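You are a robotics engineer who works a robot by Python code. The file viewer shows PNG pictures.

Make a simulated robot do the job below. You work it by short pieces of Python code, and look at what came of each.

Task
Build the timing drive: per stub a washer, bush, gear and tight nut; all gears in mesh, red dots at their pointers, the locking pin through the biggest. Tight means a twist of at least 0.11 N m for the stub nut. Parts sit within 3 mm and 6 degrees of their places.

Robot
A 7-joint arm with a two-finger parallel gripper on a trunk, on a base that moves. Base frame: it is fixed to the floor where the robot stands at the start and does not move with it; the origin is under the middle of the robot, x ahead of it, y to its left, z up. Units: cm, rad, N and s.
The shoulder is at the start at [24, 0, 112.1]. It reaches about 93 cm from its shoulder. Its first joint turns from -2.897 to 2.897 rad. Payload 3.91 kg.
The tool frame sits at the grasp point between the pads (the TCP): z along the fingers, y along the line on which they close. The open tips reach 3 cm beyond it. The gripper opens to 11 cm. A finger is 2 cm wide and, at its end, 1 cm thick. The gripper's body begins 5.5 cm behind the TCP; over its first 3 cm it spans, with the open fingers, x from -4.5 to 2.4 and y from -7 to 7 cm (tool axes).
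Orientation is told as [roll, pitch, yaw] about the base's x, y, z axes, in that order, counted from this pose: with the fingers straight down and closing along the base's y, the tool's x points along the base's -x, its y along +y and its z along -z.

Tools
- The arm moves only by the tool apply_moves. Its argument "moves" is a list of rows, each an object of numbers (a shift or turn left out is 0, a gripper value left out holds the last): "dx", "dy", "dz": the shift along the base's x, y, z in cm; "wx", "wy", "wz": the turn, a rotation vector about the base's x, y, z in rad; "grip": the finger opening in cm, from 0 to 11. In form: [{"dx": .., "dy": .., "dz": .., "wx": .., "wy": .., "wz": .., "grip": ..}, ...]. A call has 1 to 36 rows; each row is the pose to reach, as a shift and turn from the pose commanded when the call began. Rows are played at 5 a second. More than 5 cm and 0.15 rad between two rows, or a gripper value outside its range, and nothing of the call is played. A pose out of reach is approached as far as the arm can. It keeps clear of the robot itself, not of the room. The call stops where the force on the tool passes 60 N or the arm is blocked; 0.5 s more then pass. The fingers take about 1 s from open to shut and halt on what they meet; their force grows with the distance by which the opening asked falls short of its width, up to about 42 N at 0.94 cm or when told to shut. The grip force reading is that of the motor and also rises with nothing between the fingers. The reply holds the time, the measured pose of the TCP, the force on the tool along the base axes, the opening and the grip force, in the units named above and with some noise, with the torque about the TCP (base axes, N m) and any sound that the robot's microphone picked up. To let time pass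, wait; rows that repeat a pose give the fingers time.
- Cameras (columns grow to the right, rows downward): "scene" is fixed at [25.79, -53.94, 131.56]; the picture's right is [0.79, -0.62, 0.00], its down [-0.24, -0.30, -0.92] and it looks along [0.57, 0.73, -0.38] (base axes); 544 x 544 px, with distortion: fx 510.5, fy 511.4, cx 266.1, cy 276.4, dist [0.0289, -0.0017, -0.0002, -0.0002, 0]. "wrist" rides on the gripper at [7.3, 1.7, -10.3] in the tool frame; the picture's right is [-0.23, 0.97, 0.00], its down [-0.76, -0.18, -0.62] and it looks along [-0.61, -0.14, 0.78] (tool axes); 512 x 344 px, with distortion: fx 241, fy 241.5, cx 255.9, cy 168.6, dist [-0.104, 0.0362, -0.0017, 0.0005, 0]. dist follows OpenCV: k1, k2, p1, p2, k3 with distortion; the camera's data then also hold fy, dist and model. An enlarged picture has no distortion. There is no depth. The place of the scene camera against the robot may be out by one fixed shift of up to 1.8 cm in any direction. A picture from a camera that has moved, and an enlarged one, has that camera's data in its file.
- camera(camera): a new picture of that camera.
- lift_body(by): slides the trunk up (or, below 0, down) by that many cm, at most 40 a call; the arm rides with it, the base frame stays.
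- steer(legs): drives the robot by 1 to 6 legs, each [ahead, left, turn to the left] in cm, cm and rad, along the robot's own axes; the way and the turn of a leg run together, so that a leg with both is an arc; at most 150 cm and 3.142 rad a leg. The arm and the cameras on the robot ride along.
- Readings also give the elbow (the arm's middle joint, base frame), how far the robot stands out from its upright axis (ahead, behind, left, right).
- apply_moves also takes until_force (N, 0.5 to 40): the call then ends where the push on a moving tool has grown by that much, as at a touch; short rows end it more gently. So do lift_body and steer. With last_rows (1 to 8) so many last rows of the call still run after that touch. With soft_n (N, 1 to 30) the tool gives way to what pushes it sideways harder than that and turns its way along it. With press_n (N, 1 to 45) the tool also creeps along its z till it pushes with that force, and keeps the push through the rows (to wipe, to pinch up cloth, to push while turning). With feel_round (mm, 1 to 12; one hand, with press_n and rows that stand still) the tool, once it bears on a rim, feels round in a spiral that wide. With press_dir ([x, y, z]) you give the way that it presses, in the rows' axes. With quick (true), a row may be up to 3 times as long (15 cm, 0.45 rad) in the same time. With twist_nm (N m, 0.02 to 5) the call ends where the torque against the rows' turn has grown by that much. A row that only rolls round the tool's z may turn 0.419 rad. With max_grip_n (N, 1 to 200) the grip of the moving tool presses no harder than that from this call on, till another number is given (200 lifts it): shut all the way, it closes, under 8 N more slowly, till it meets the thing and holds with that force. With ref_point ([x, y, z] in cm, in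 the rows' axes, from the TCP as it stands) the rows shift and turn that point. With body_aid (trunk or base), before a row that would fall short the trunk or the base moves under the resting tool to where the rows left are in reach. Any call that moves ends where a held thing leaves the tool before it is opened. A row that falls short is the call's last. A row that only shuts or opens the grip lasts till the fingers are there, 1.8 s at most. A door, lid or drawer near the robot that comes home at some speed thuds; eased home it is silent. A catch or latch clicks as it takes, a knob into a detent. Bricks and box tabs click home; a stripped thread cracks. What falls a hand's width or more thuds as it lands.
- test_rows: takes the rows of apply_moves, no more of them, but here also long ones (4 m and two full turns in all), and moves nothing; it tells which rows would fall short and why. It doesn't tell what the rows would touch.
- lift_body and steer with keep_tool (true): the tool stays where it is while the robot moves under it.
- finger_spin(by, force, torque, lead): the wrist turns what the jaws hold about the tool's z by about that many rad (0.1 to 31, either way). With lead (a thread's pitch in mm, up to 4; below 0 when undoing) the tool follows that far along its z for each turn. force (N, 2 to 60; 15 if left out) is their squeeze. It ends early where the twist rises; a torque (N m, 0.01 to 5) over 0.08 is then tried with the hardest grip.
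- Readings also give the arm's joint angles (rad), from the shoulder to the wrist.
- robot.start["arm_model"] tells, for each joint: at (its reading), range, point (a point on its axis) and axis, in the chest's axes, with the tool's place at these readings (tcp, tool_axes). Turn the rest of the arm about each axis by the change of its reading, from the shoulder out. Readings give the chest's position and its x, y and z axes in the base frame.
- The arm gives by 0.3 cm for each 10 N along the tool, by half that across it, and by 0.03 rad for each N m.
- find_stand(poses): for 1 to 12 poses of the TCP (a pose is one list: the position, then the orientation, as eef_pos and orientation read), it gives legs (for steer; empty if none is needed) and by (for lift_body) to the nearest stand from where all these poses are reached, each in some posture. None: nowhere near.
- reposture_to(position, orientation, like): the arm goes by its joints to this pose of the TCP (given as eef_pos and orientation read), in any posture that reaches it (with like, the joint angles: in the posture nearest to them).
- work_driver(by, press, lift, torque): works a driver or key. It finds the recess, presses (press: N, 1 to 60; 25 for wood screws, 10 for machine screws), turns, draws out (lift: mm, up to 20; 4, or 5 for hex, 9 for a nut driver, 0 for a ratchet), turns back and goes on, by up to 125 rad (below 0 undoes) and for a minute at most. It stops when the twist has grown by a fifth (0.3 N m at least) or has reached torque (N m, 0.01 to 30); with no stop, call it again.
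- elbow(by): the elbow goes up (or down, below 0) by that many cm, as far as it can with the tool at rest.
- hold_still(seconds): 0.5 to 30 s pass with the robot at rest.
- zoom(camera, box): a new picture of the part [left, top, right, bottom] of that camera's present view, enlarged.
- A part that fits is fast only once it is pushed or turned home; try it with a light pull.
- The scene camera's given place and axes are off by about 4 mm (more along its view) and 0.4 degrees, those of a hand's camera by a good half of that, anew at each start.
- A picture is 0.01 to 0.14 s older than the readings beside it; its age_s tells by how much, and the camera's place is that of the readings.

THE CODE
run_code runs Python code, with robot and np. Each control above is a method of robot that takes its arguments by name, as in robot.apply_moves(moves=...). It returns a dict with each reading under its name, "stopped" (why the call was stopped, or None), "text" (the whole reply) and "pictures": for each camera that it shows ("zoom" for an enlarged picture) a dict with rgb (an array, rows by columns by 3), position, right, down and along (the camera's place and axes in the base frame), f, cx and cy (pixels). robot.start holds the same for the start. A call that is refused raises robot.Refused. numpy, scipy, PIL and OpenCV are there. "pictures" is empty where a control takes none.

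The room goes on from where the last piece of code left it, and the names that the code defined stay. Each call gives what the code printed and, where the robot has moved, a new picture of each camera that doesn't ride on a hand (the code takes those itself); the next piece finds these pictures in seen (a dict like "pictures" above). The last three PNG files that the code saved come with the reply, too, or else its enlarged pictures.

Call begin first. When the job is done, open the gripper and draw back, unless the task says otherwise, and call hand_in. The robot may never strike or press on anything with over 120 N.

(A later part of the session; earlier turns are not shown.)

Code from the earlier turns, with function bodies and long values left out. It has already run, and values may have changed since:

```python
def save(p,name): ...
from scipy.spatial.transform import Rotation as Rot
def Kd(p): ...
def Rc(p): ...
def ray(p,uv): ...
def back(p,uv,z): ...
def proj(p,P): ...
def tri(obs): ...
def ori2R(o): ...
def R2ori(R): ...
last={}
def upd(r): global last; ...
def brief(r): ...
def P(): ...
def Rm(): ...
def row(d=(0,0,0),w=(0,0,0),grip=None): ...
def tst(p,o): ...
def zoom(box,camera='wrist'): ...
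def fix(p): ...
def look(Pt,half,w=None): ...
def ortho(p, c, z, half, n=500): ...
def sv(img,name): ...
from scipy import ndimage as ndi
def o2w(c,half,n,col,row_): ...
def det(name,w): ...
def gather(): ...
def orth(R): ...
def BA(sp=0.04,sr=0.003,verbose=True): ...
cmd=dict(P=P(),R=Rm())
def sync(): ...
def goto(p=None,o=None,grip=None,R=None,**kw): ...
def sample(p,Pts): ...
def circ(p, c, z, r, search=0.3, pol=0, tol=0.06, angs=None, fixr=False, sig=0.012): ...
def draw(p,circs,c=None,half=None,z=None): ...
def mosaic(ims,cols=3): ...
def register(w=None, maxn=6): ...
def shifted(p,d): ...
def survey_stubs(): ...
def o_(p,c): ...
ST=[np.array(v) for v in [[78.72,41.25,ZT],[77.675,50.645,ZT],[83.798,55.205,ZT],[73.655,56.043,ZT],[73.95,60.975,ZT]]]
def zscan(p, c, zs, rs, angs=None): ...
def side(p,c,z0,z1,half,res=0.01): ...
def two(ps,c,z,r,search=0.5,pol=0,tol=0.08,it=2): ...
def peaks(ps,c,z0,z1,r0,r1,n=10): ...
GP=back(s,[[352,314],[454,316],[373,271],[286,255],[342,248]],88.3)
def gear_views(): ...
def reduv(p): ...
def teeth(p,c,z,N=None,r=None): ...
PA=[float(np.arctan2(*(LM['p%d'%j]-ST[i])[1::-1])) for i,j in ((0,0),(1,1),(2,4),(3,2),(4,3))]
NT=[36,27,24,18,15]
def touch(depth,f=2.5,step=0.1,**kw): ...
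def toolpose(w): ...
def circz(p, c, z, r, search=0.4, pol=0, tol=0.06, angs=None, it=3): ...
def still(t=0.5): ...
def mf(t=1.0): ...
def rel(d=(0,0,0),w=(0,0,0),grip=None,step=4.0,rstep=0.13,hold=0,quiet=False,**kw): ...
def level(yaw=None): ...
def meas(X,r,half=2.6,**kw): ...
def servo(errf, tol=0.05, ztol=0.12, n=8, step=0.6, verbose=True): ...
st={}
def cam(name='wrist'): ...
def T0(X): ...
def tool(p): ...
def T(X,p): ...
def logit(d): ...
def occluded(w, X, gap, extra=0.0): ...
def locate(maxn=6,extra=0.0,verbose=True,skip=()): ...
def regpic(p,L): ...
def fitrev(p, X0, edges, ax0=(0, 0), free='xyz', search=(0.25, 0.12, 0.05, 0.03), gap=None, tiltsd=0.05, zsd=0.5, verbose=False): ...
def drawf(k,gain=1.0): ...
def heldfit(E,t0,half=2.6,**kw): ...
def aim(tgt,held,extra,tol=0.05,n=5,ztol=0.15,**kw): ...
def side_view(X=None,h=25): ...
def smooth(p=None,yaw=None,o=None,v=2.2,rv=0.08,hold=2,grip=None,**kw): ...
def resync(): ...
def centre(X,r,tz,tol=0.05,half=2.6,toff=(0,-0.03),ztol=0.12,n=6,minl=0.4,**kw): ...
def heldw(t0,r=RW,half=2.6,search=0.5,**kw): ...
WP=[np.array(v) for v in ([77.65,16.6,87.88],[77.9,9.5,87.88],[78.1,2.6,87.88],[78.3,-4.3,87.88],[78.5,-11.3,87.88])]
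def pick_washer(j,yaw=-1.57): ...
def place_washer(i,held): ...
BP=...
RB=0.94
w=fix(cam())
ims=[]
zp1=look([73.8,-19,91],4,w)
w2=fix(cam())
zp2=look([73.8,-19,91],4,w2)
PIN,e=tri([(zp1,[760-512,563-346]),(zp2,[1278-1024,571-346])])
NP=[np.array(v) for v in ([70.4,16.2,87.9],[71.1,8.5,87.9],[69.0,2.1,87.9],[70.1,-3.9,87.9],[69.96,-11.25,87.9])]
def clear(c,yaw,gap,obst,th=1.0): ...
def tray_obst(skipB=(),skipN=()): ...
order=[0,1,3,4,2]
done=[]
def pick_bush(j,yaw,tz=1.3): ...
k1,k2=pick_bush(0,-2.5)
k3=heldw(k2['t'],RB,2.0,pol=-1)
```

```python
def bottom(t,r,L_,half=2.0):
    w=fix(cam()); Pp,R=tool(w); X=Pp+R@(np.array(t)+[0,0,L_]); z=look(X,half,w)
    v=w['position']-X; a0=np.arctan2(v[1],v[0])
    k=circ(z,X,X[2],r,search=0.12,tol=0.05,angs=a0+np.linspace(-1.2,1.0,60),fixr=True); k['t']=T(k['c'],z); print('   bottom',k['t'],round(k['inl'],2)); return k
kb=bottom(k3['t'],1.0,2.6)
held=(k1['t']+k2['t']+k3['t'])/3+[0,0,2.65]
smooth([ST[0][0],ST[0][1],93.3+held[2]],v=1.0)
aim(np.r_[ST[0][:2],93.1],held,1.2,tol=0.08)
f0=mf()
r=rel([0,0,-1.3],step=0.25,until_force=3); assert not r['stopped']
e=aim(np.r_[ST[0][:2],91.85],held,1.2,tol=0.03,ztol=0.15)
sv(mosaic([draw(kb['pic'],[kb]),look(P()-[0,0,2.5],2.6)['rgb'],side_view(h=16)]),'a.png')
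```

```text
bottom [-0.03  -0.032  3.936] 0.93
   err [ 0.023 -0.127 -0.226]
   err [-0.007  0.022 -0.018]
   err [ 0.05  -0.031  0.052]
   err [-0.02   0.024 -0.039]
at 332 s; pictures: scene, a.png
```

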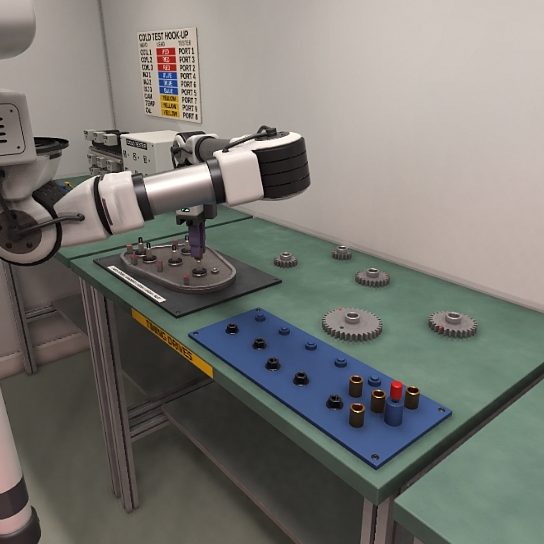

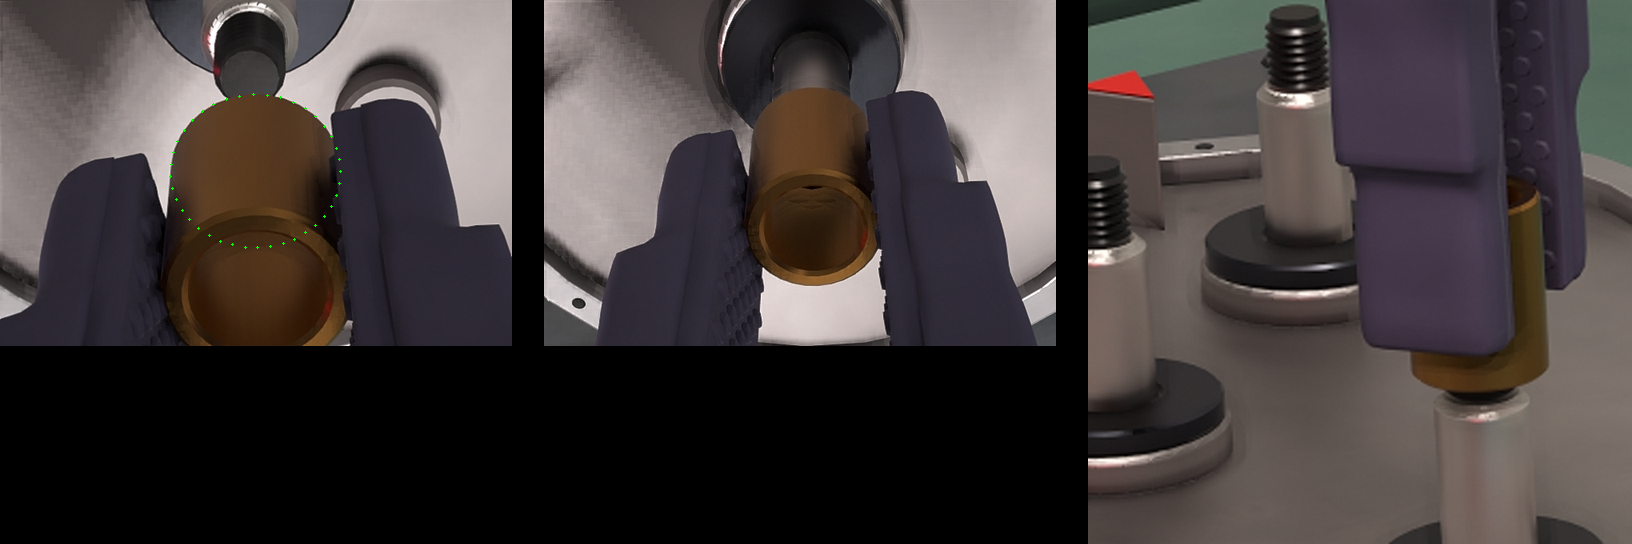

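```python
def slide(i,held,zend,extra,f=7,tries=4,**kw):
    # lower till the point 'held' is at zend; on an early stop, ease the side force and go on
    L=st['L']
    for t in range(tries):
        X=L['P']+L['R']@held; dz=zend-X[2]-0.3
        r=rel([0,0,dz],step=max(0.12,-dz/34),until_force=f,quiet=True); F=mf()
        L=locate(extra=extra,verbose=False,**kw); st['L']=L; X=L['P']+L['R']@held; print('   at',X-np.r_[ST[i][:2],zend],'F',F,'stop',bool(r['stopped']))
        if X[2]<zend+0.15: return True
        d=np.r_[np.clip(F[:2]*0.015+0.5*(ST[i][:2]-X[:2]),-0.08,0.08),0]; rel(d,hold=1)
    return False
ok=slide(0,held,88.95,1.2); print(ok)
sv(mosaic([look(P()-[0,0,2.5],2.6)['rgb'],side_view(h=16)],2),'a.png')
```

```text
at [-0.006 -0.037  0.054] F [0.12 0.03 0.37] stop True
True
at 339 s; pictures: scene, a.png
```

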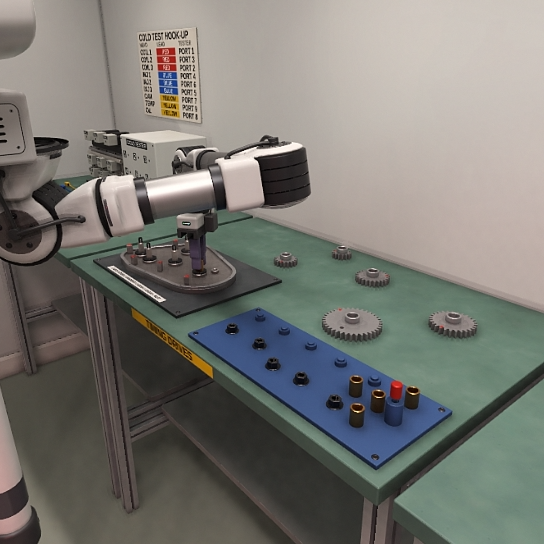

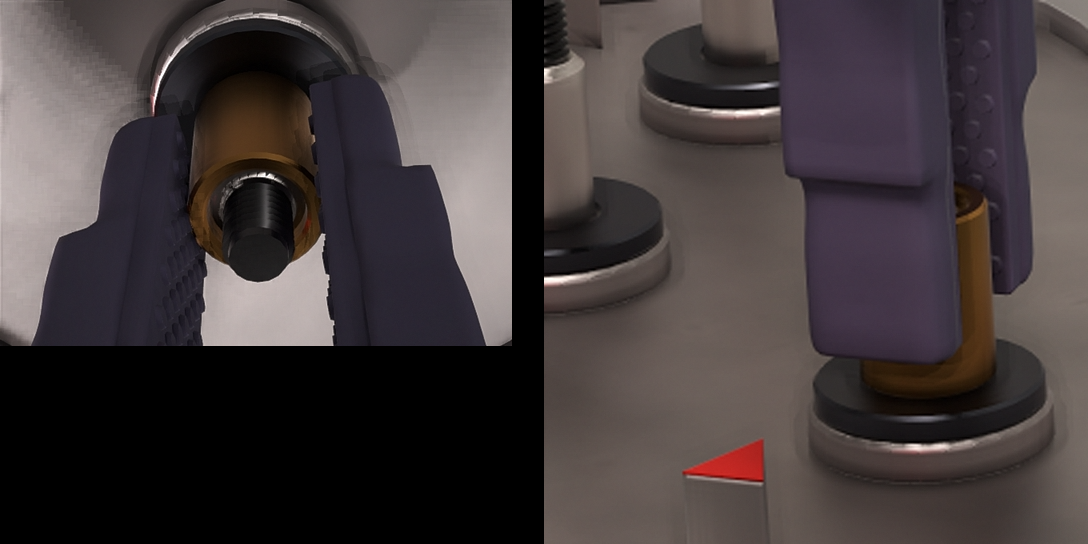

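```python
def release_up(g,dz=6):
    rel(grip=g,hold=3); smooth(cmd['P']+[0,0,dz],v=1.2); resync()
release_up(2.8); im0=side_view(ST[0]-[0,0,2.3],18)
def place_bush(i,yaw,k1,k2):
    smooth([ST[i][0],ST[i][1],99.5],yaw=yaw); kb=bottom(k2['t'],1.0,2.6)
    assert np.linalg.norm((kb['t']-k2['t'])[:2])<0.1 and kb['inl']>0.6
    held=(k1['t']+k2['t'])/2+[0,0,2.65]; held[:2]=(held[:2]+kb['t'][:2])/2; st['held']=held
    smooth([ST[i][0],ST[i][1],93.3+held[2]],v=1.0)
    aim(np.r_[ST[i][:2],93.1],held,1.2,tol=0.08)
    r=rel([0,0,-1.3],step=0.25,until_force=3); assert not r['stopped']
    e=aim(np.r_[ST[i][:2],91.85],held,1.2,tol=0.035,ztol=0.15)
    ok=slide(i,held,88.95,1.2); a=look(P()-[0,0,2.5],2.6)['rgb']; sv(a,'c.png'); assert ok
    release_up(2.8)
    return [a,side_view(ST[i]-[0,0,2.3],18)]
k1,k2=pick_bush(1,-2.45)
ims=place_bush(1,-0.9,k1,k2); sv(mosaic([im0]+ims),'a.png')
```

```text
err [-0.025 -0.058 -0.153]
   err [-0.023  0.064 -0.264]
   err [-0.065 -0.001 -0.003]
   err [-0.069 -0.002 -0.009]
   err [ 0.014 -0.065 -0.   ]
t 353.4 pos [74.1, -11.44, 90.69] ori [0.0, 0.001, -2.441] F [0.1, 1.3, 0.0] T [-0.04, 0.0, -0.03] gap 1.89 gf 19.8 stop None
   held [-0.039 -0.026  1.31 ] inl 0.65 gap 1.89 19.8
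   held [-0.039 -0.025  1.309] inl 0.68 gap 1.89 20.3
   bottom [ 0.073 -0.004  3.909] 0.77
Traceback (most recent call last):
  File "code51", line 17, in <module>
    ims=place_bush(1,-0.9,k1,k2); sv(mosaic([im0]+ims),'a.png')
  File "code51", line 7, in place_bush
    assert np.linalg.norm((kb['t']-k2['t'])[:2])<0.1 and kb['inl']>0.6
           ^^^^^^^^^^^^^^^^^^^^^^^^^^^^^^^^^^^^^^^^^^^^^^^^^^^^^^^^^^^
AssertionError
at 363 s; pictures: scene, 1159_zoom.png, 1163_zoom.png, 1166_zoom.png
```

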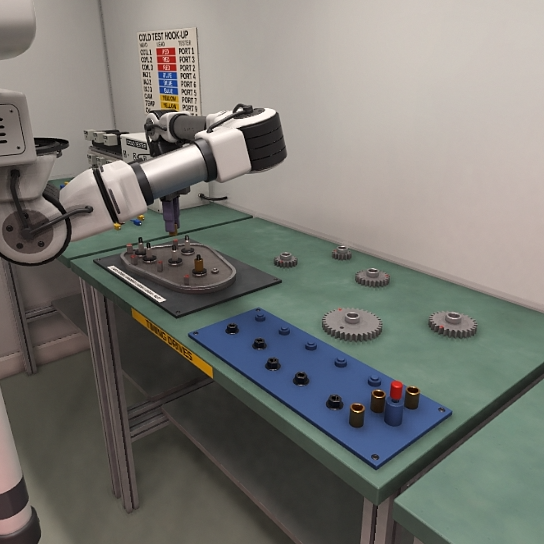

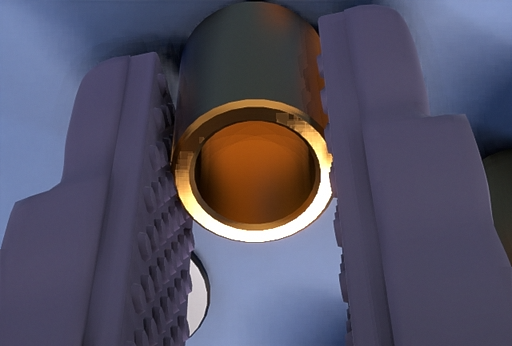

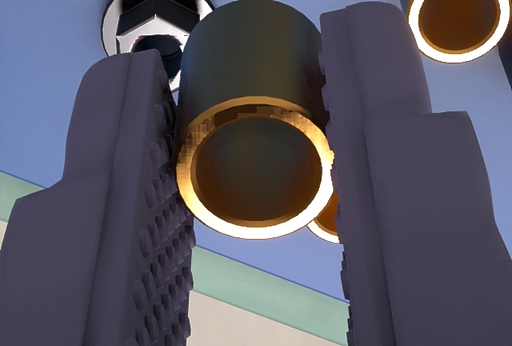

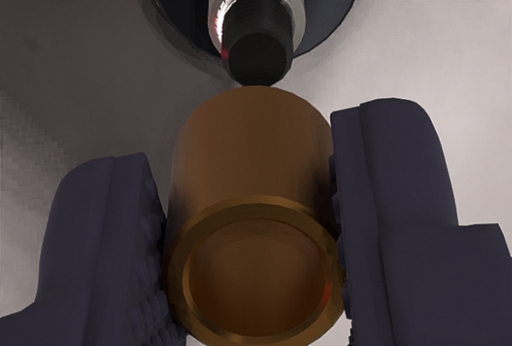

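```python
k3=heldw(k2['t'],RB,2.0,pol=0,search=0.3); k4=heldw(k2['t'],RB,2.0,pol=-1,search=0.3); kb=bottom(k3['t'],1.0,2.6); print(last['finger_gap'])
sv(mosaic([draw(k3['pic'],[k3]),draw(k4['pic'],[k4]),side_view(h=16)]),'a.png')
```

```text
held [-0.012 -0.017  1.489] inl 0.79 gap 1.89 19.9
   held [-0.067  0.09   1.267] inl 0.24 gap 1.89 19.9
   bottom [-0.006 -0.016  4.089] 0.78
1.89
at 363 s; pictures: a.png
```

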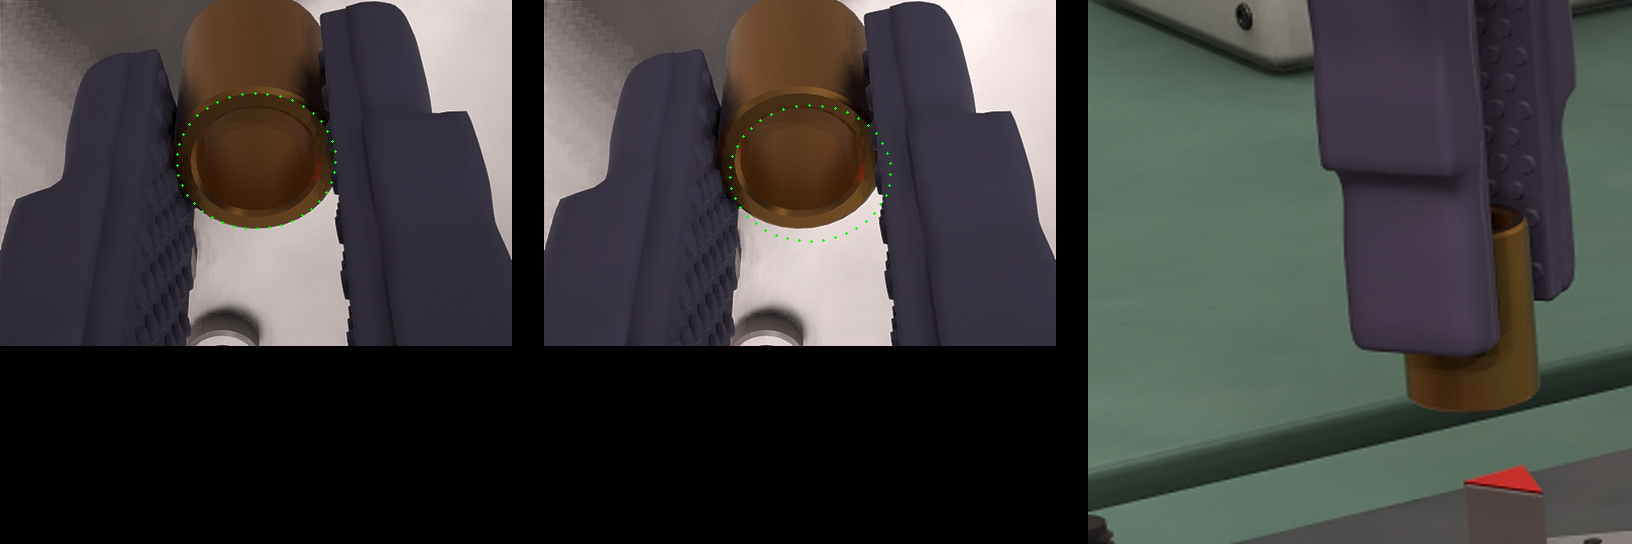

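```python
def place_bush(i,yaw,k2,carry=True):
    if carry: smooth([ST[i][0],ST[i][1],99.5],yaw=yaw)
    k3=heldw(k2['t'],RB,2.0,pol=0,search=0.3); kb=bottom(k3['t'],1.0,2.6); sv(mosaic([draw(k3['pic'],[k3]),draw(kb['pic'],[kb])],2),'c.png')
    assert np.linalg.norm((kb['t']-k3['t'])[:2])<0.06 and kb['inl']>0.6 and k3['inl']>0.5 and np.linalg.norm((k3['t']-k2['t'])[:2])<0.1
    held=k3['t']+[0,0,2.65]; held[:2]=(held[:2]+kb['t'][:2])/2; st['held']=held
    smooth([ST[i][0],ST[i][1],93.3+held[2]],v=1.0)
    aim(np.r_[ST[i][:2],93.1],held,1.2,tol=0.08)
    r=rel([0,0,-1.3],step=0.25,until_force=3); assert not r['stopped']
    e=aim(np.r_[ST[i][:2],91.85],held,1.2,tol=0.035,ztol=0.15)
    ok=slide(i,held,88.95,1.2); a=look(P()-[0,0,2.5],2.6)['rgb']; sv(a,'c.png'); assert ok
    release_up(2.8)
    return [a,side_view(ST[i]-[0,0,2.3],18)]
ims=place_bush(1,-0.9,k3,carry=False); sv(mosaic([im0]+ims),'a.png')
for j,y in ((3,-2.2),(4,-2.9),(2,-1.7)): print(tst(np.r_[BP[j][:2],90.6],[0,0,y]))
```

```text
held [-0.01  -0.017  1.486] inl 0.78 gap 1.89 19.9
   bottom [-0.005 -0.016  4.086] 0.8
   err [-0.012  0.092 -0.374]
   err [-0.026  0.06   0.027]
   err [ 0.031 -0.011  0.081]
   at [0.019 0.    0.13 ] F [0.14 0.04 0.23] stop True
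every row is in reach
every row is in reach
every row is in reach
at 376 s; pictures: scene, c.png, a.png
```

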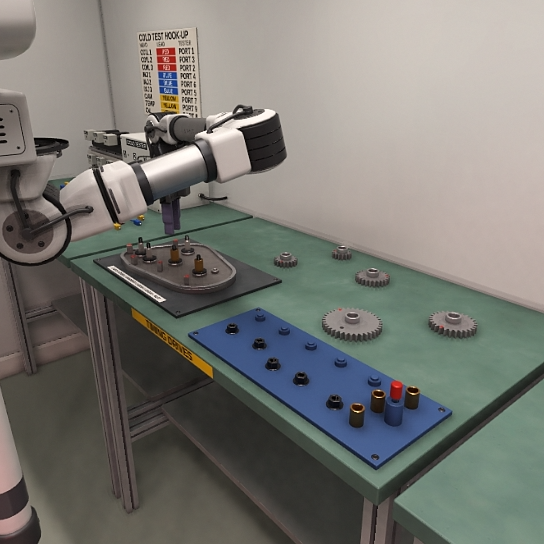

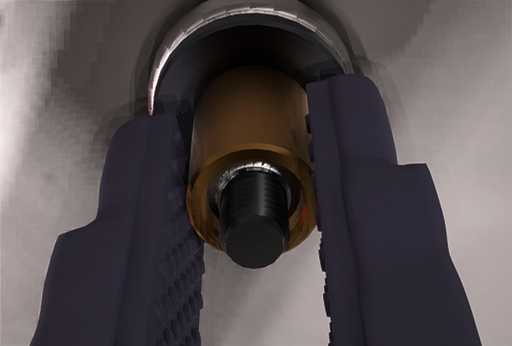

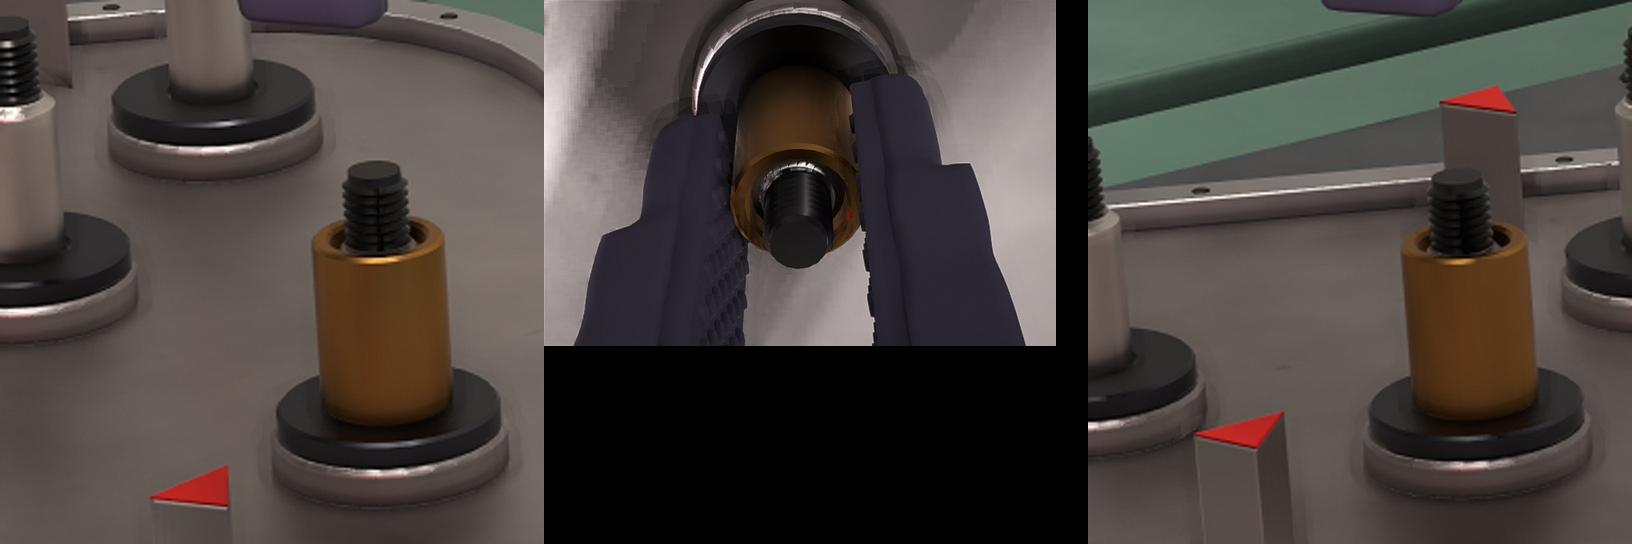

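```python
def pick_bush(j,yaw,tz=1.3):
    smooth([BP[j][0],BP[j][1],99],yaw,grip=3.2,v=3); smooth([BP[j][0],BP[j][1],93.2],v=1.5)
    k=centre(BP[j],RB,3.7,tol=0.1,ztol=0.3,half=2.0,search=0.7,pol=-1)
    r=rel([0,0,-(3.7-tz)+0.1],step=0.4,until_force=4); assert not r['stopped']
    k=centre(k['X'],RB,tz,half=2.0,pol=-1)
    r=rel(grip=0.8,hold=4,max_grip_n=32); brief(r)
    k1=heldw([0,0,tz],RB,2.0,pol=-1); rel([0,0,1.5],step=0.3); smooth([cmd['P'][0],cmd['P'][1],99.5],v=1.5); k2=heldw(k1['t'],RB,2.0,pol=-1); return k1,k2
k1,k2=pick_bush(3,-2.2)
smooth([76,20,99.5],yaw=-1.6,v=1.8); smooth([ST[2][0],ST[2][1],99.5],yaw=-1.0,v=1.8)
ims=place_bush(2,-1.0,k2,carry=False); sv(mosaic(ims,2),'a.png')
```

```text
err [-0.067 -0.112 -0.017]
   err [-0.008 -0.018  0.009]
   err [ 0.073 -0.077 -0.09 ]
   err [-0.082  0.039  0.007]
   err [ 0.044 -0.045 -0.077]
   err [-0.044  0.01   0.019]
t 388.4 pos [69.33, -16.22, 90.78] ori [-0.001, 0.003, -2.2] F [1.1, -0.3, -0.4] T [-0.01, -0.01, 0.01] gap 1.89 gf 28.9 stop None
   held [-0.024 -0.025  1.288] inl 0.79 gap 1.89 28.9
   held [-0.031 -0.025  1.3  ] inl 0.86 gap 1.89 28.6
   held [ 0.011 -0.015  1.22 ] inl 0.82 gap 1.89 29.0
   bottom [ 0.006 -0.015  3.82 ] 0.85
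   err [ 0.056 -0.006 -0.172]
   err [-0.093 -0.015 -0.046]
   err [-0.035  0.001 -0.041]
   err [-0.014 -0.054  0.053]
   err [-0.009 -0.055  0.044]
   err [ 0.04   0.026 -0.047]
   err [ 0.045  0.023 -0.041]
   err [ 0.046  0.023 -0.041]
   at [-0.023  0.004  0.149] F [-0.18  0.33 -0.23] stop True
at 418 s; pictures: scene, c.png, a.png
```

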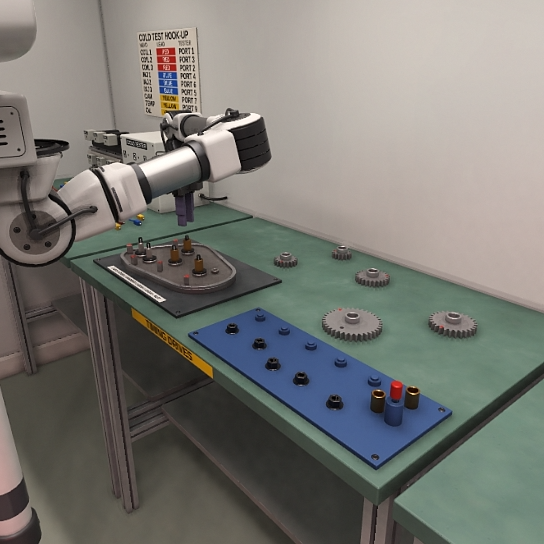

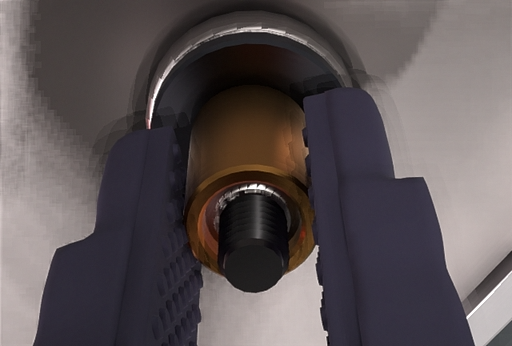

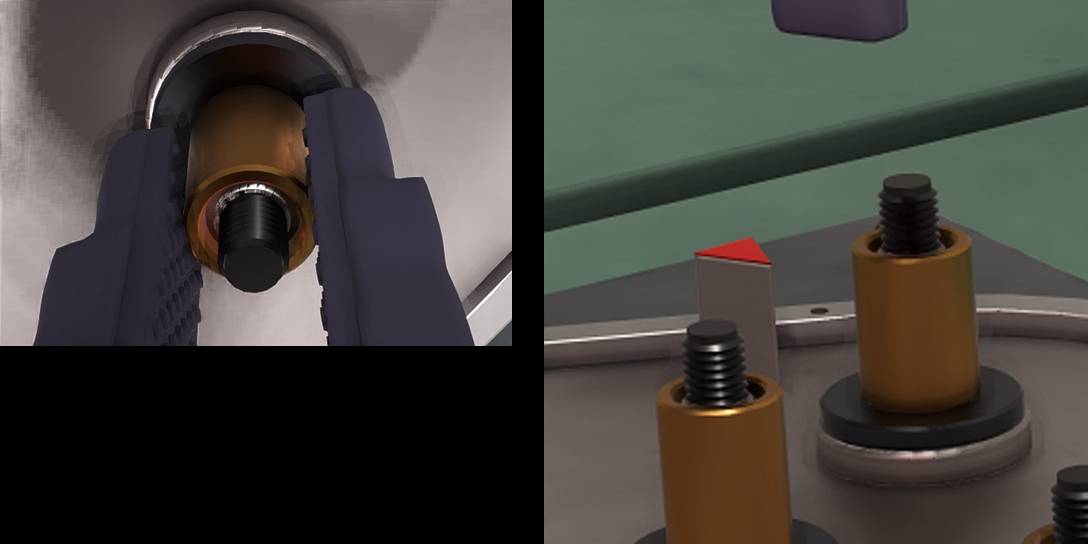

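```python
assert last['finger_gap']>2.5 and P()[2]>97
smooth([78,20,99.5],yaw=-2.0,v=3)
k1,k2=pick_bush(4,-2.9)
smooth([76,20,99.5],yaw=-1.8,v=1.8); smooth([ST[3][0],ST[3][1],99.5],yaw=-0.8,v=1.8)
ims=place_bush(3,-0.8,k2,carry=False); sv(mosaic(ims,2),'a.png')
```

```text
err [ 0.063 -0.115 -0.013]
   err [0.018 0.034 0.012]
   err [-0.029 -0.009 -0.032]
t 429.7 pos [78.49, -18.28, 90.76] ori [-0.002, -0.009, -2.896] F [-0.3, 0.6, -0.7] T [0.02, 0.0, 0.01] gap 1.93 gf 28.9 stop None
   held [-0.048 -0.032  1.358] inl 0.53 gap 1.93 28.9
   held [-0.043 -0.028  1.353] inl 0.57 gap 1.93 29.1
   held [ 0.011 -0.016  1.248] inl 0.78 gap 1.93 28.5
   bottom [ 0.035 -0.011  3.848] 0.87
   err [ 0.055 -0.004 -0.236]
   err [ 0.018 -0.032  0.027]
   err [ 0.021 -0.011  0.119]
   at [-0.017  0.029  0.159] F [0.11 0.08 0.38] stop True
   at [-0.022  0.029  0.158] F [-0.01 -0.14  0.24] stop True
   at [-0.009  0.023  0.159] F [-0.15 -0.13  0.1 ] stop True
   at [-0.015 -0.     0.161] F [-1.72  1.33  0.04] stop True
Traceback (most recent call last):
  File "code55", line 6, in <module>
    ims=place_bush(3,-0.8,k2,carry=False); sv(mosaic(ims,2),'a.png')
  File "code53", line 11, in place_bush
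    ok=slide(i,held,88.95,1.2); a=look(P()-[0,0,2.5],2.6)['rgb']; sv(a,'c.png'); assert ok
                                                                                        ^^
AssertionError
at 462 s; pictures: scene, c.png
```

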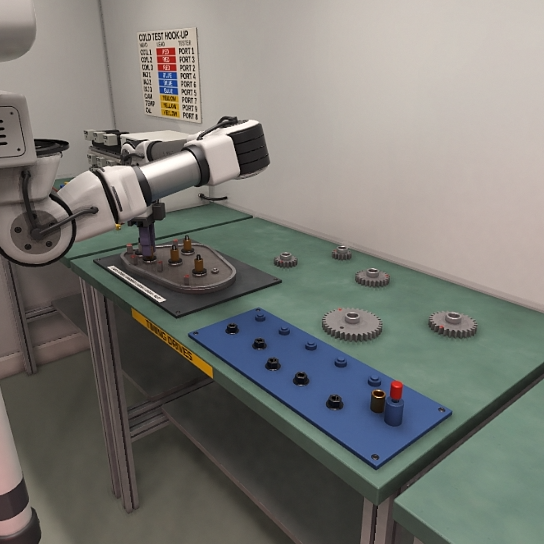

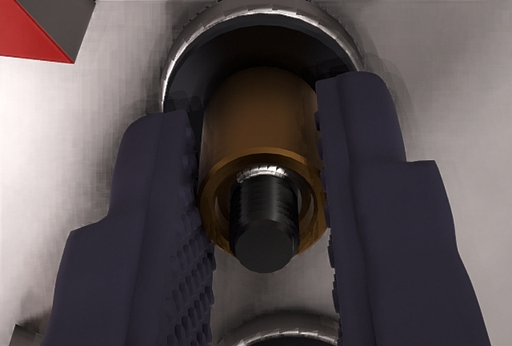

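```python
release_up(2.8); im0=side_view(ST[3]-[0,0,2.3],18)
_slide=slide
def slide(i,held,zend,extra,**kw): return _slide(i,held,zend+(0.08 if extra==1.2 else 0),extra,**kw)
smooth([78,20,99.5],yaw=-1.4,v=3)
k1,k2=pick_bush(2,-1.7)
smooth([76,20,99.5],yaw=-1.5,v=1.8); smooth([ST[4][0],ST[4][1],99.5],yaw=-1.25,v=1.8)
ims=place_bush(4,-1.25,k2,carry=False); sv(mosaic([im0]+ims,3),'a.png')
```

```text
err [-0.009 -0.084 -0.037]
   err [-0.054 -0.047 -0.127]
   err [-0.056 -0.057 -0.029]
   err [0.027 0.054 0.08 ]
t 477.4 pos [73.79, -16.05, 90.63] ori [-0.001, -0.005, -1.701] F [0.1, -0.7, 0.5] T [-0.01, 0.0, 0.01] gap 1.87 gf 28.8 stop None
   held [ 0.058 -0.023  1.215] inl 0.63 gap 1.87 28.8
   held [ 0.057 -0.021  1.211] inl 0.65 gap 1.87 28.3
   held [ 0.007 -0.036  1.295] inl 0.77 gap 1.87 28.1
   bottom [ 0.043 -0.024  3.895] 0.88
   err [-0.062 -0.006 -0.308]
   err [ 0.011 -0.069 -0.002]
   err [0.07  0.054 0.109]
   err [-0.052 -0.064 -0.003]
   err [0.006 0.023 0.009]
   at [-0.023 -0.042 -0.055] F [ 0.63 -0.43  4.26] stop False
at 505 s; pictures: scene, c.png, a.png
```

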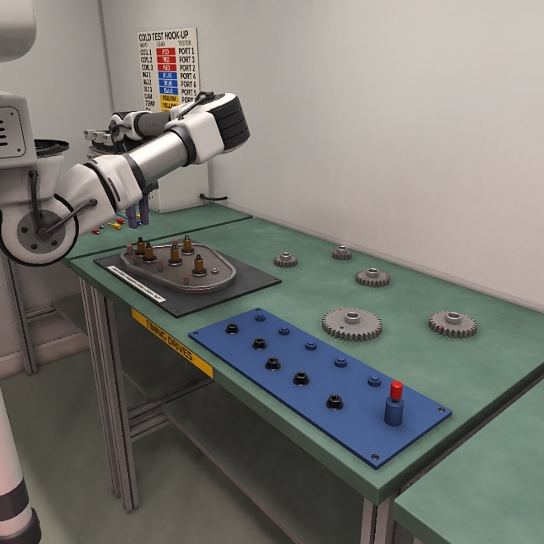

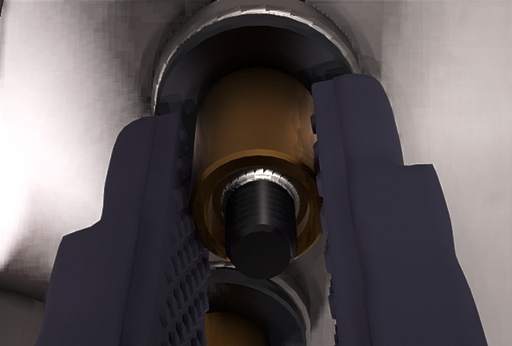

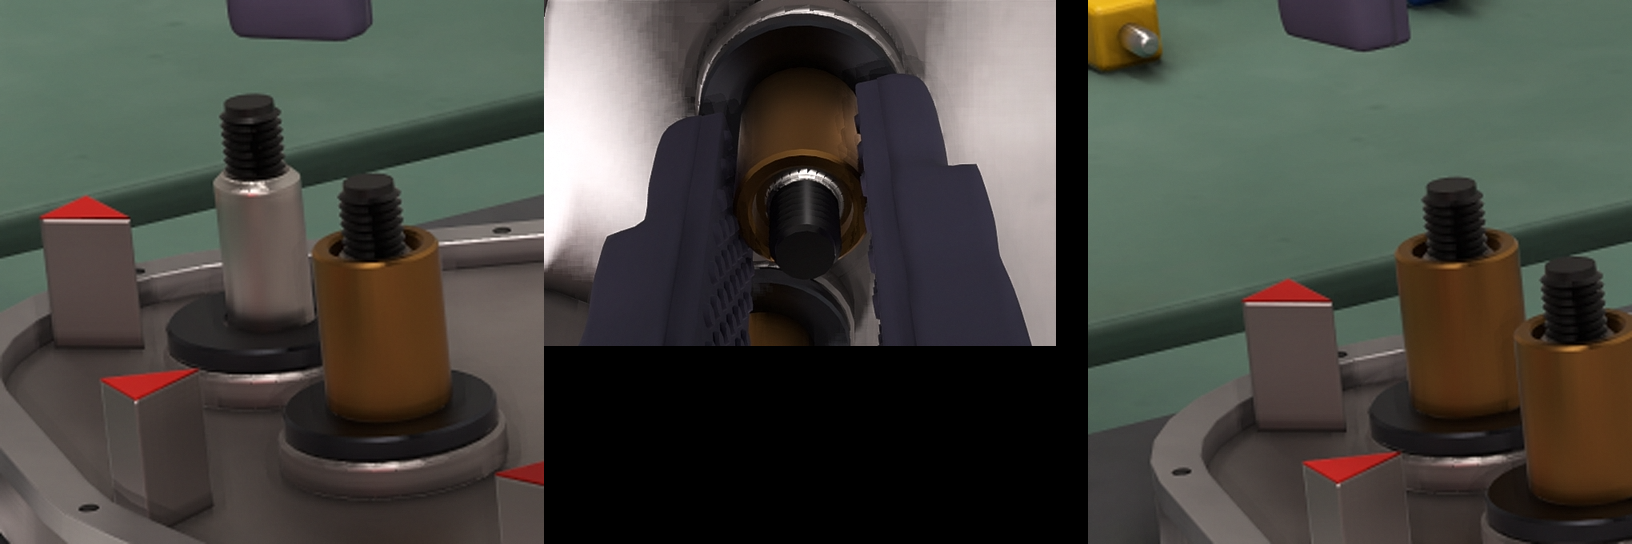

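```python
RD=[n*0.15-0.45 for n in NT]
def dot_at(w,X,ang,i):
    D=np.r_[X[:2]+RD[i]*np.array([np.cos(ang),np.sin(ang)]),X[2]-1.19]
    z=look(D,1.3,w); half=1.2; n=240
    im=ortho(z,D,D[2],half,n).astype(float); red=(im[...,0]-0.5*(im[...,1]+im[...,2]))/(im[...,0]+10); m=(red>0.42)&(im[...,0]>50)
    m=ndi.binary_opening(m,structure=np.hypot(*np.mgrid[-16:17,-16:17])<=16)
    lab,k=ndi.label(m)
    if k==0: return None,z
    j=np.argmax(ndi.sum(m,lab,range(1,k+1)))+1; cy,cx=ndi.center_of_mass(lab==j)
    return np.r_[o2w(D,half,n,cx,cy),D[2]],z
RH=1.40
def gear_meas(i,X,ang,search=0.4,verbose=True):
    w=fix(cam()); z=look(X,2.4,w); k=circz(z,X,X[2],RH,search=search,pol=0,tol=0.04); X=k['X']
    D,zd=dot_at(w,X,ang,i); k['zd']=zd; k['t']=T(X,z); k['D']=D
    if D is not None:
        v=(D-X)[:2]; k['ang']=np.arctan2(v[1],v[0]); k['rd']=np.linalg.norm(v); k['tD']=T(D,z)
    if verbose: print('   gear',X,'tool',k['t'],'inl',round(k['inl'],2),'dot',None if D is None else (round(np.degrees(k['ang']),2),round(k['rd'],3)))
    return k
GA=list(np.radians([71.6,-179,-42,-158.5,107.6]))
for i in range(5): GP[i]=np.r_[GP[i][:2],88.45]
smooth([85,30,100],yaw=-2.0,v=3); smooth([GP[0][0],GP[0][1],99],yaw=-2.6,grip=4.4,v=2.5); smooth([GP[0][0],GP[0][1],92.5],v=1.5); print(last['joint angles'])
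z=look(GP[0],2.4); kA=circ(z,GP[0],88.45,1.40,search=0.4,tol=0.04); print(kA['c'],kA['r'],kA['inl']); peaks([z],kA['c'],87,89,0.8,1.7)
k=gear_meas(0,GP[0],GA[0])
sv(mosaic([draw(z,[kA]),k['zd']['rgb'],cam()['rgb']]),'a.png')
```

```text
[1.194, 1.772, -1.712, 1.719, -1.386, 1.403, -0.051]
[90.161  4.334 88.45 ] 1.397594089825162 0.9166666666666666
[(88.4, 1.02, 0.55), (88.46, 1.08, 0.54), (88.46, 1.4, 0.47), (88.38, 1.46, 0.4), (87.3, 1.02, 0.32), (87.7, 0.8, 0.28), (87.4, 0.98, 0.27), (87.28, 1.45, 0.26), (88.82, 1.2, 0.26), (87.52, 1.53, 0.22)]
   gear [90.152  4.331 88.433] tool [ 0.151 -0.19   4.049] inl 0.88 dot (np.float64(71.53), np.float64(4.992))
at 512 s; pictures: scene, a.png
```

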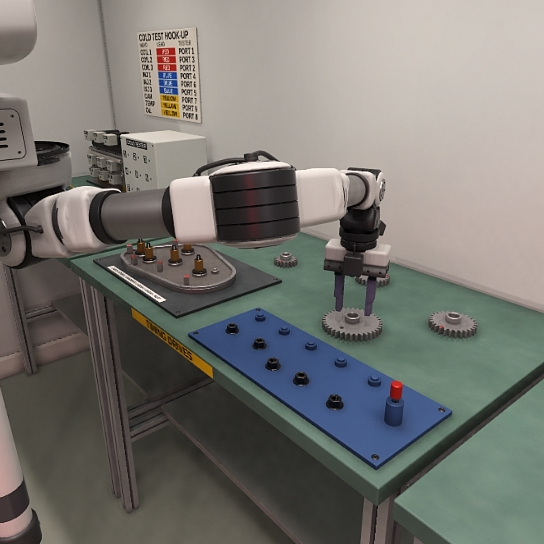

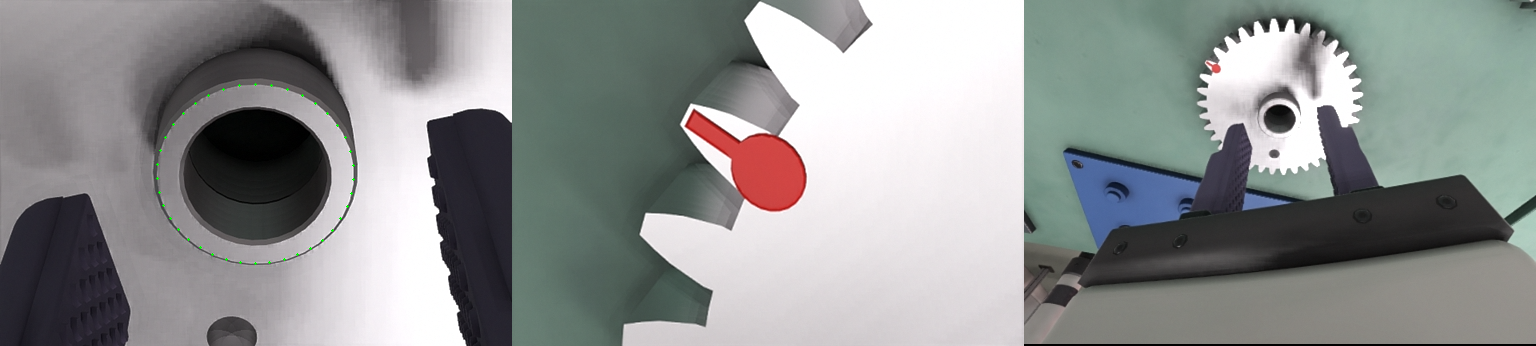

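```python
def pick_gear(i,tz=1.95):
    k=centre(GP[i],RH,4.0,tol=0.1,ztol=0.3,half=2.4,search=0.6)
    r=rel([0,0,-(4.0-tz)+0.25],step=0.3,until_force=4); assert not r['stopped']
    k=centre(k['X'],RH,tz,half=2.4,tol=0.04,ztol=0.08,search=0.3)
    f0=mf(); r=rel(grip=0,hold=5,max_grip_n=200); brief(r)
    k1=gear_meas(i,k['X'],GA[i],0.2)
    rel([0,0,1.0],step=0.2); print('weight',mf()-f0)
    smooth([cmd['P'][0],cmd['P'][1],99.5],v=1.2)
    k2=gear_held(i,k1); return k1,k2
def gear_held(i,k):
    w=fix(cam()); Pp,R=tool(w); X=Pp+R@k['t']; D=Pp+R@k['tD']
    return gear_meas(i,X,np.arctan2(*(D-X)[1::-1]),0.3)
k1,k2=pick_gear(0); print(k1['tD'],k2['tD'])
sv(mosaic([draw(k2['pic'],[k2]),cam()['rgb'],side_view(h=45)]),'a.png')
```

```text
err [ 0.046  0.216 -0.049]
   err [ 0.003 -0.005 -0.075]
   err [-0.012  0.001 -0.255]
   err [-0.008 -0.003 -0.056]
t 518.0 pos [90.32, 4.31, 90.47] ori [-0.005, 0.001, -2.597] F [-0.6, 0.3, 0.3] T [0.01, 0.02, -0.02] gap 2.87 gf 41.7 stop None
   gear [90.115  4.457 88.404] tool [-0.014 -0.042  2.01 ] inl 0.76 dot (np.float64(71.42), np.float64(4.998))
weight [ 0.14  0.55 -9.61]
   gear [90.165  4.421 97.462] tool [ 0.004 -0.038  1.982] inl 0.75 dot (np.float64(71.49), np.float64(4.99))
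[ 3.801 -3.267  3.209] [ 3.808 -3.262  3.19 ]
at 523 s; pictures: scene, a.png
```

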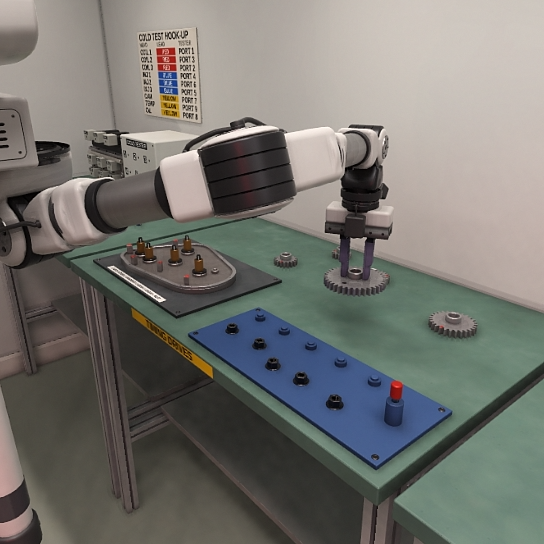

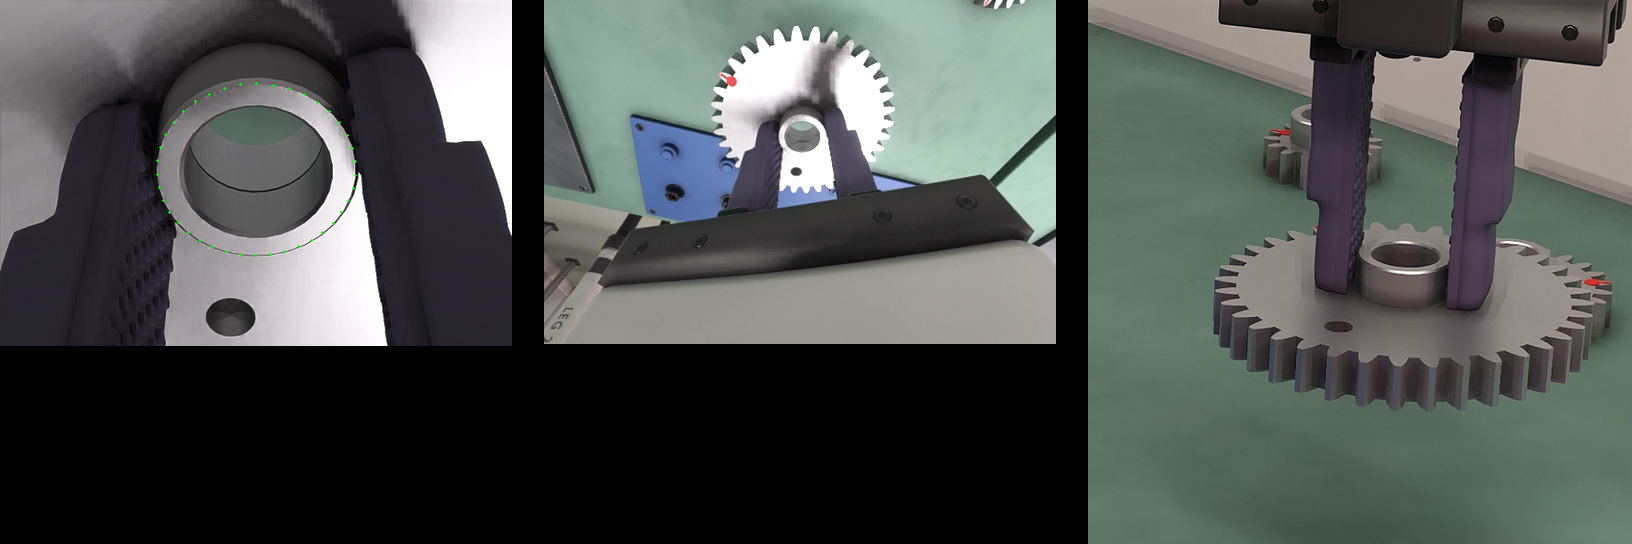

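```python
def wrap(a): return (a+np.pi)%(2*np.pi)-np.pi
smooth([84,24,99.5],yaw=-1.3,v=1.0,rv=0.05); smooth([ST[0][0],ST[0][1],99.5],yaw=-0.07,v=1.0,rv=0.05); print(last['joint angles'])
k3=gear_held(0,k2); print(k3['tD'])
L=locate(extra=5.9)
w=L['w']; Pp,R=tool(w); a=k3['ang']+np.radians(120); H=np.r_[k3['X'][:2]+3.6*np.array([np.cos(a),np.sin(a)]),k3['X'][2]-1.2]
zh=look(H,1.2,w); kh=circ(zh,H,H[2],0.41,search=0.2,pol=1,tol=0.05); v=(kh['c']-k3['X'])[:2]; print('hole',kh['r'],kh['inl'],np.linalg.norm(v),np.degrees(wrap(np.arctan2(v[1],v[0])-k3['ang'])))
sv(mosaic([draw(k3['pic'],[k3]),draw(zh,[kh]),w['rgb']]),'a.png')
```

```text
[0.578, 1.765, -1.456, 2.058, -1.346, 1.581, -1.58]
   gear [78.782 41.093 97.52 ] tool [-0.004 -0.04   1.987] inl 0.7 dot (np.float64(-143.82), np.float64(4.994))
[ 3.81  -3.259  3.189]
   loc ['p0', 's4', 'p4', 's1', 's0'] shift [-0.054 -0.003  0.055] rot [ 1.27  -0.68  -0.766] maxres 0.5
hole 0.4290955174867854 1.0 3.614622981278527 120.14367199905827
at 535 s; pictures: scene, a.png
```

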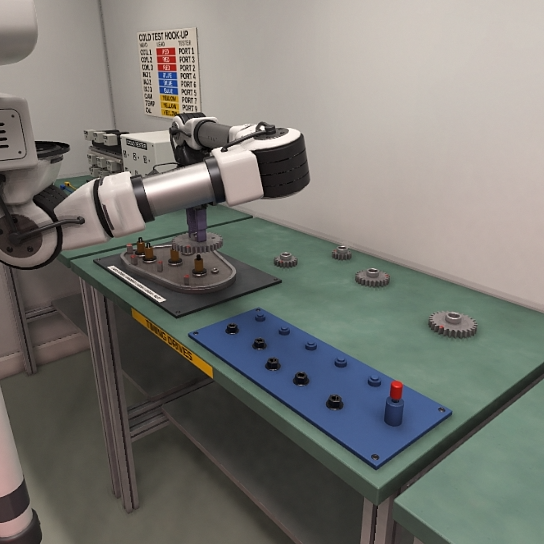

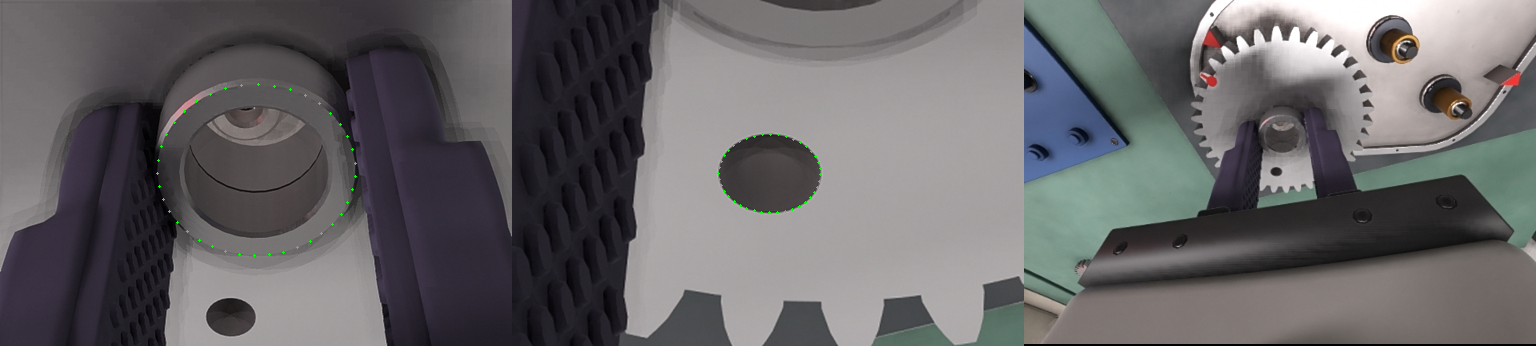

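```python
PA[0]=np.radians(-143.38)
def gear_rot(i,k,extra,n=3,tol=0.004,**kw):
    for _ in range(n):
        L=locate(extra=extra,verbose=False,**kw); v=L['R']@(k['tD']-k['t']); ea=wrap(PA[i]-np.arctan2(v[1],v[0]))
        o=R2ori(L['R']); w=Rot.from_matrix(ori2R([0,0,o[2]+ea])@L['R'].T).as_rotvec(); print('   rot err',w,'n',L['n'],round(L['res'],1))
        if np.abs(w).max()<tol: break
        rel(w=w,hold=2)
    st['L']=L
def gear_approach(i,k):
    extra=NT[i]*0.15+0.5; held=k['t']+[0,0,2.4]; st['held']=held
    smooth([ST[i][0],ST[i][1],93.4+held[2]],v=0.7)
    gear_rot(i,k,extra)
    aim(np.r_[ST[i][:2],93.1],held,extra,tol=0.1)
    r=rel([0,0,-1.15],step=0.25,until_force=3); assert not r['stopped']
    gear_rot(i,k,extra)
    e=aim(np.r_[ST[i][:2],91.9],held,extra,tol=0.03,ztol=0.15,n=6)
    return held,extra
held,extra=gear_approach(0,k3)
k4=gear_held(0,k3); print(st['L']['n'])
sv(mosaic([draw(k4['pic'],[k4]),cam()['rgb'],side_view(h=35)]),'a.png')
```

```text
rot err [ 0.001 -0.001  0.009] n 4 0.7
   rot err [-0.    -0.002  0.   ] n 4 0.6
   err [ 0.     0.162 -0.364]
   err [0.05  0.063 0.059]
   rot err [ 0.002  0.    -0.   ] n 4 0.7
   err [ 0.01   0.047 -0.051]
   err [ 0.039 -0.021 -0.021]
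   err [-0.004 -0.031  0.026]
   gear [78.778 41.223 94.312] tool [-0.009 -0.04   1.996] inl 0.65 dot (np.float64(-143.44), np.float64(4.996))
4
at 540 s; pictures: scene, a.png
```

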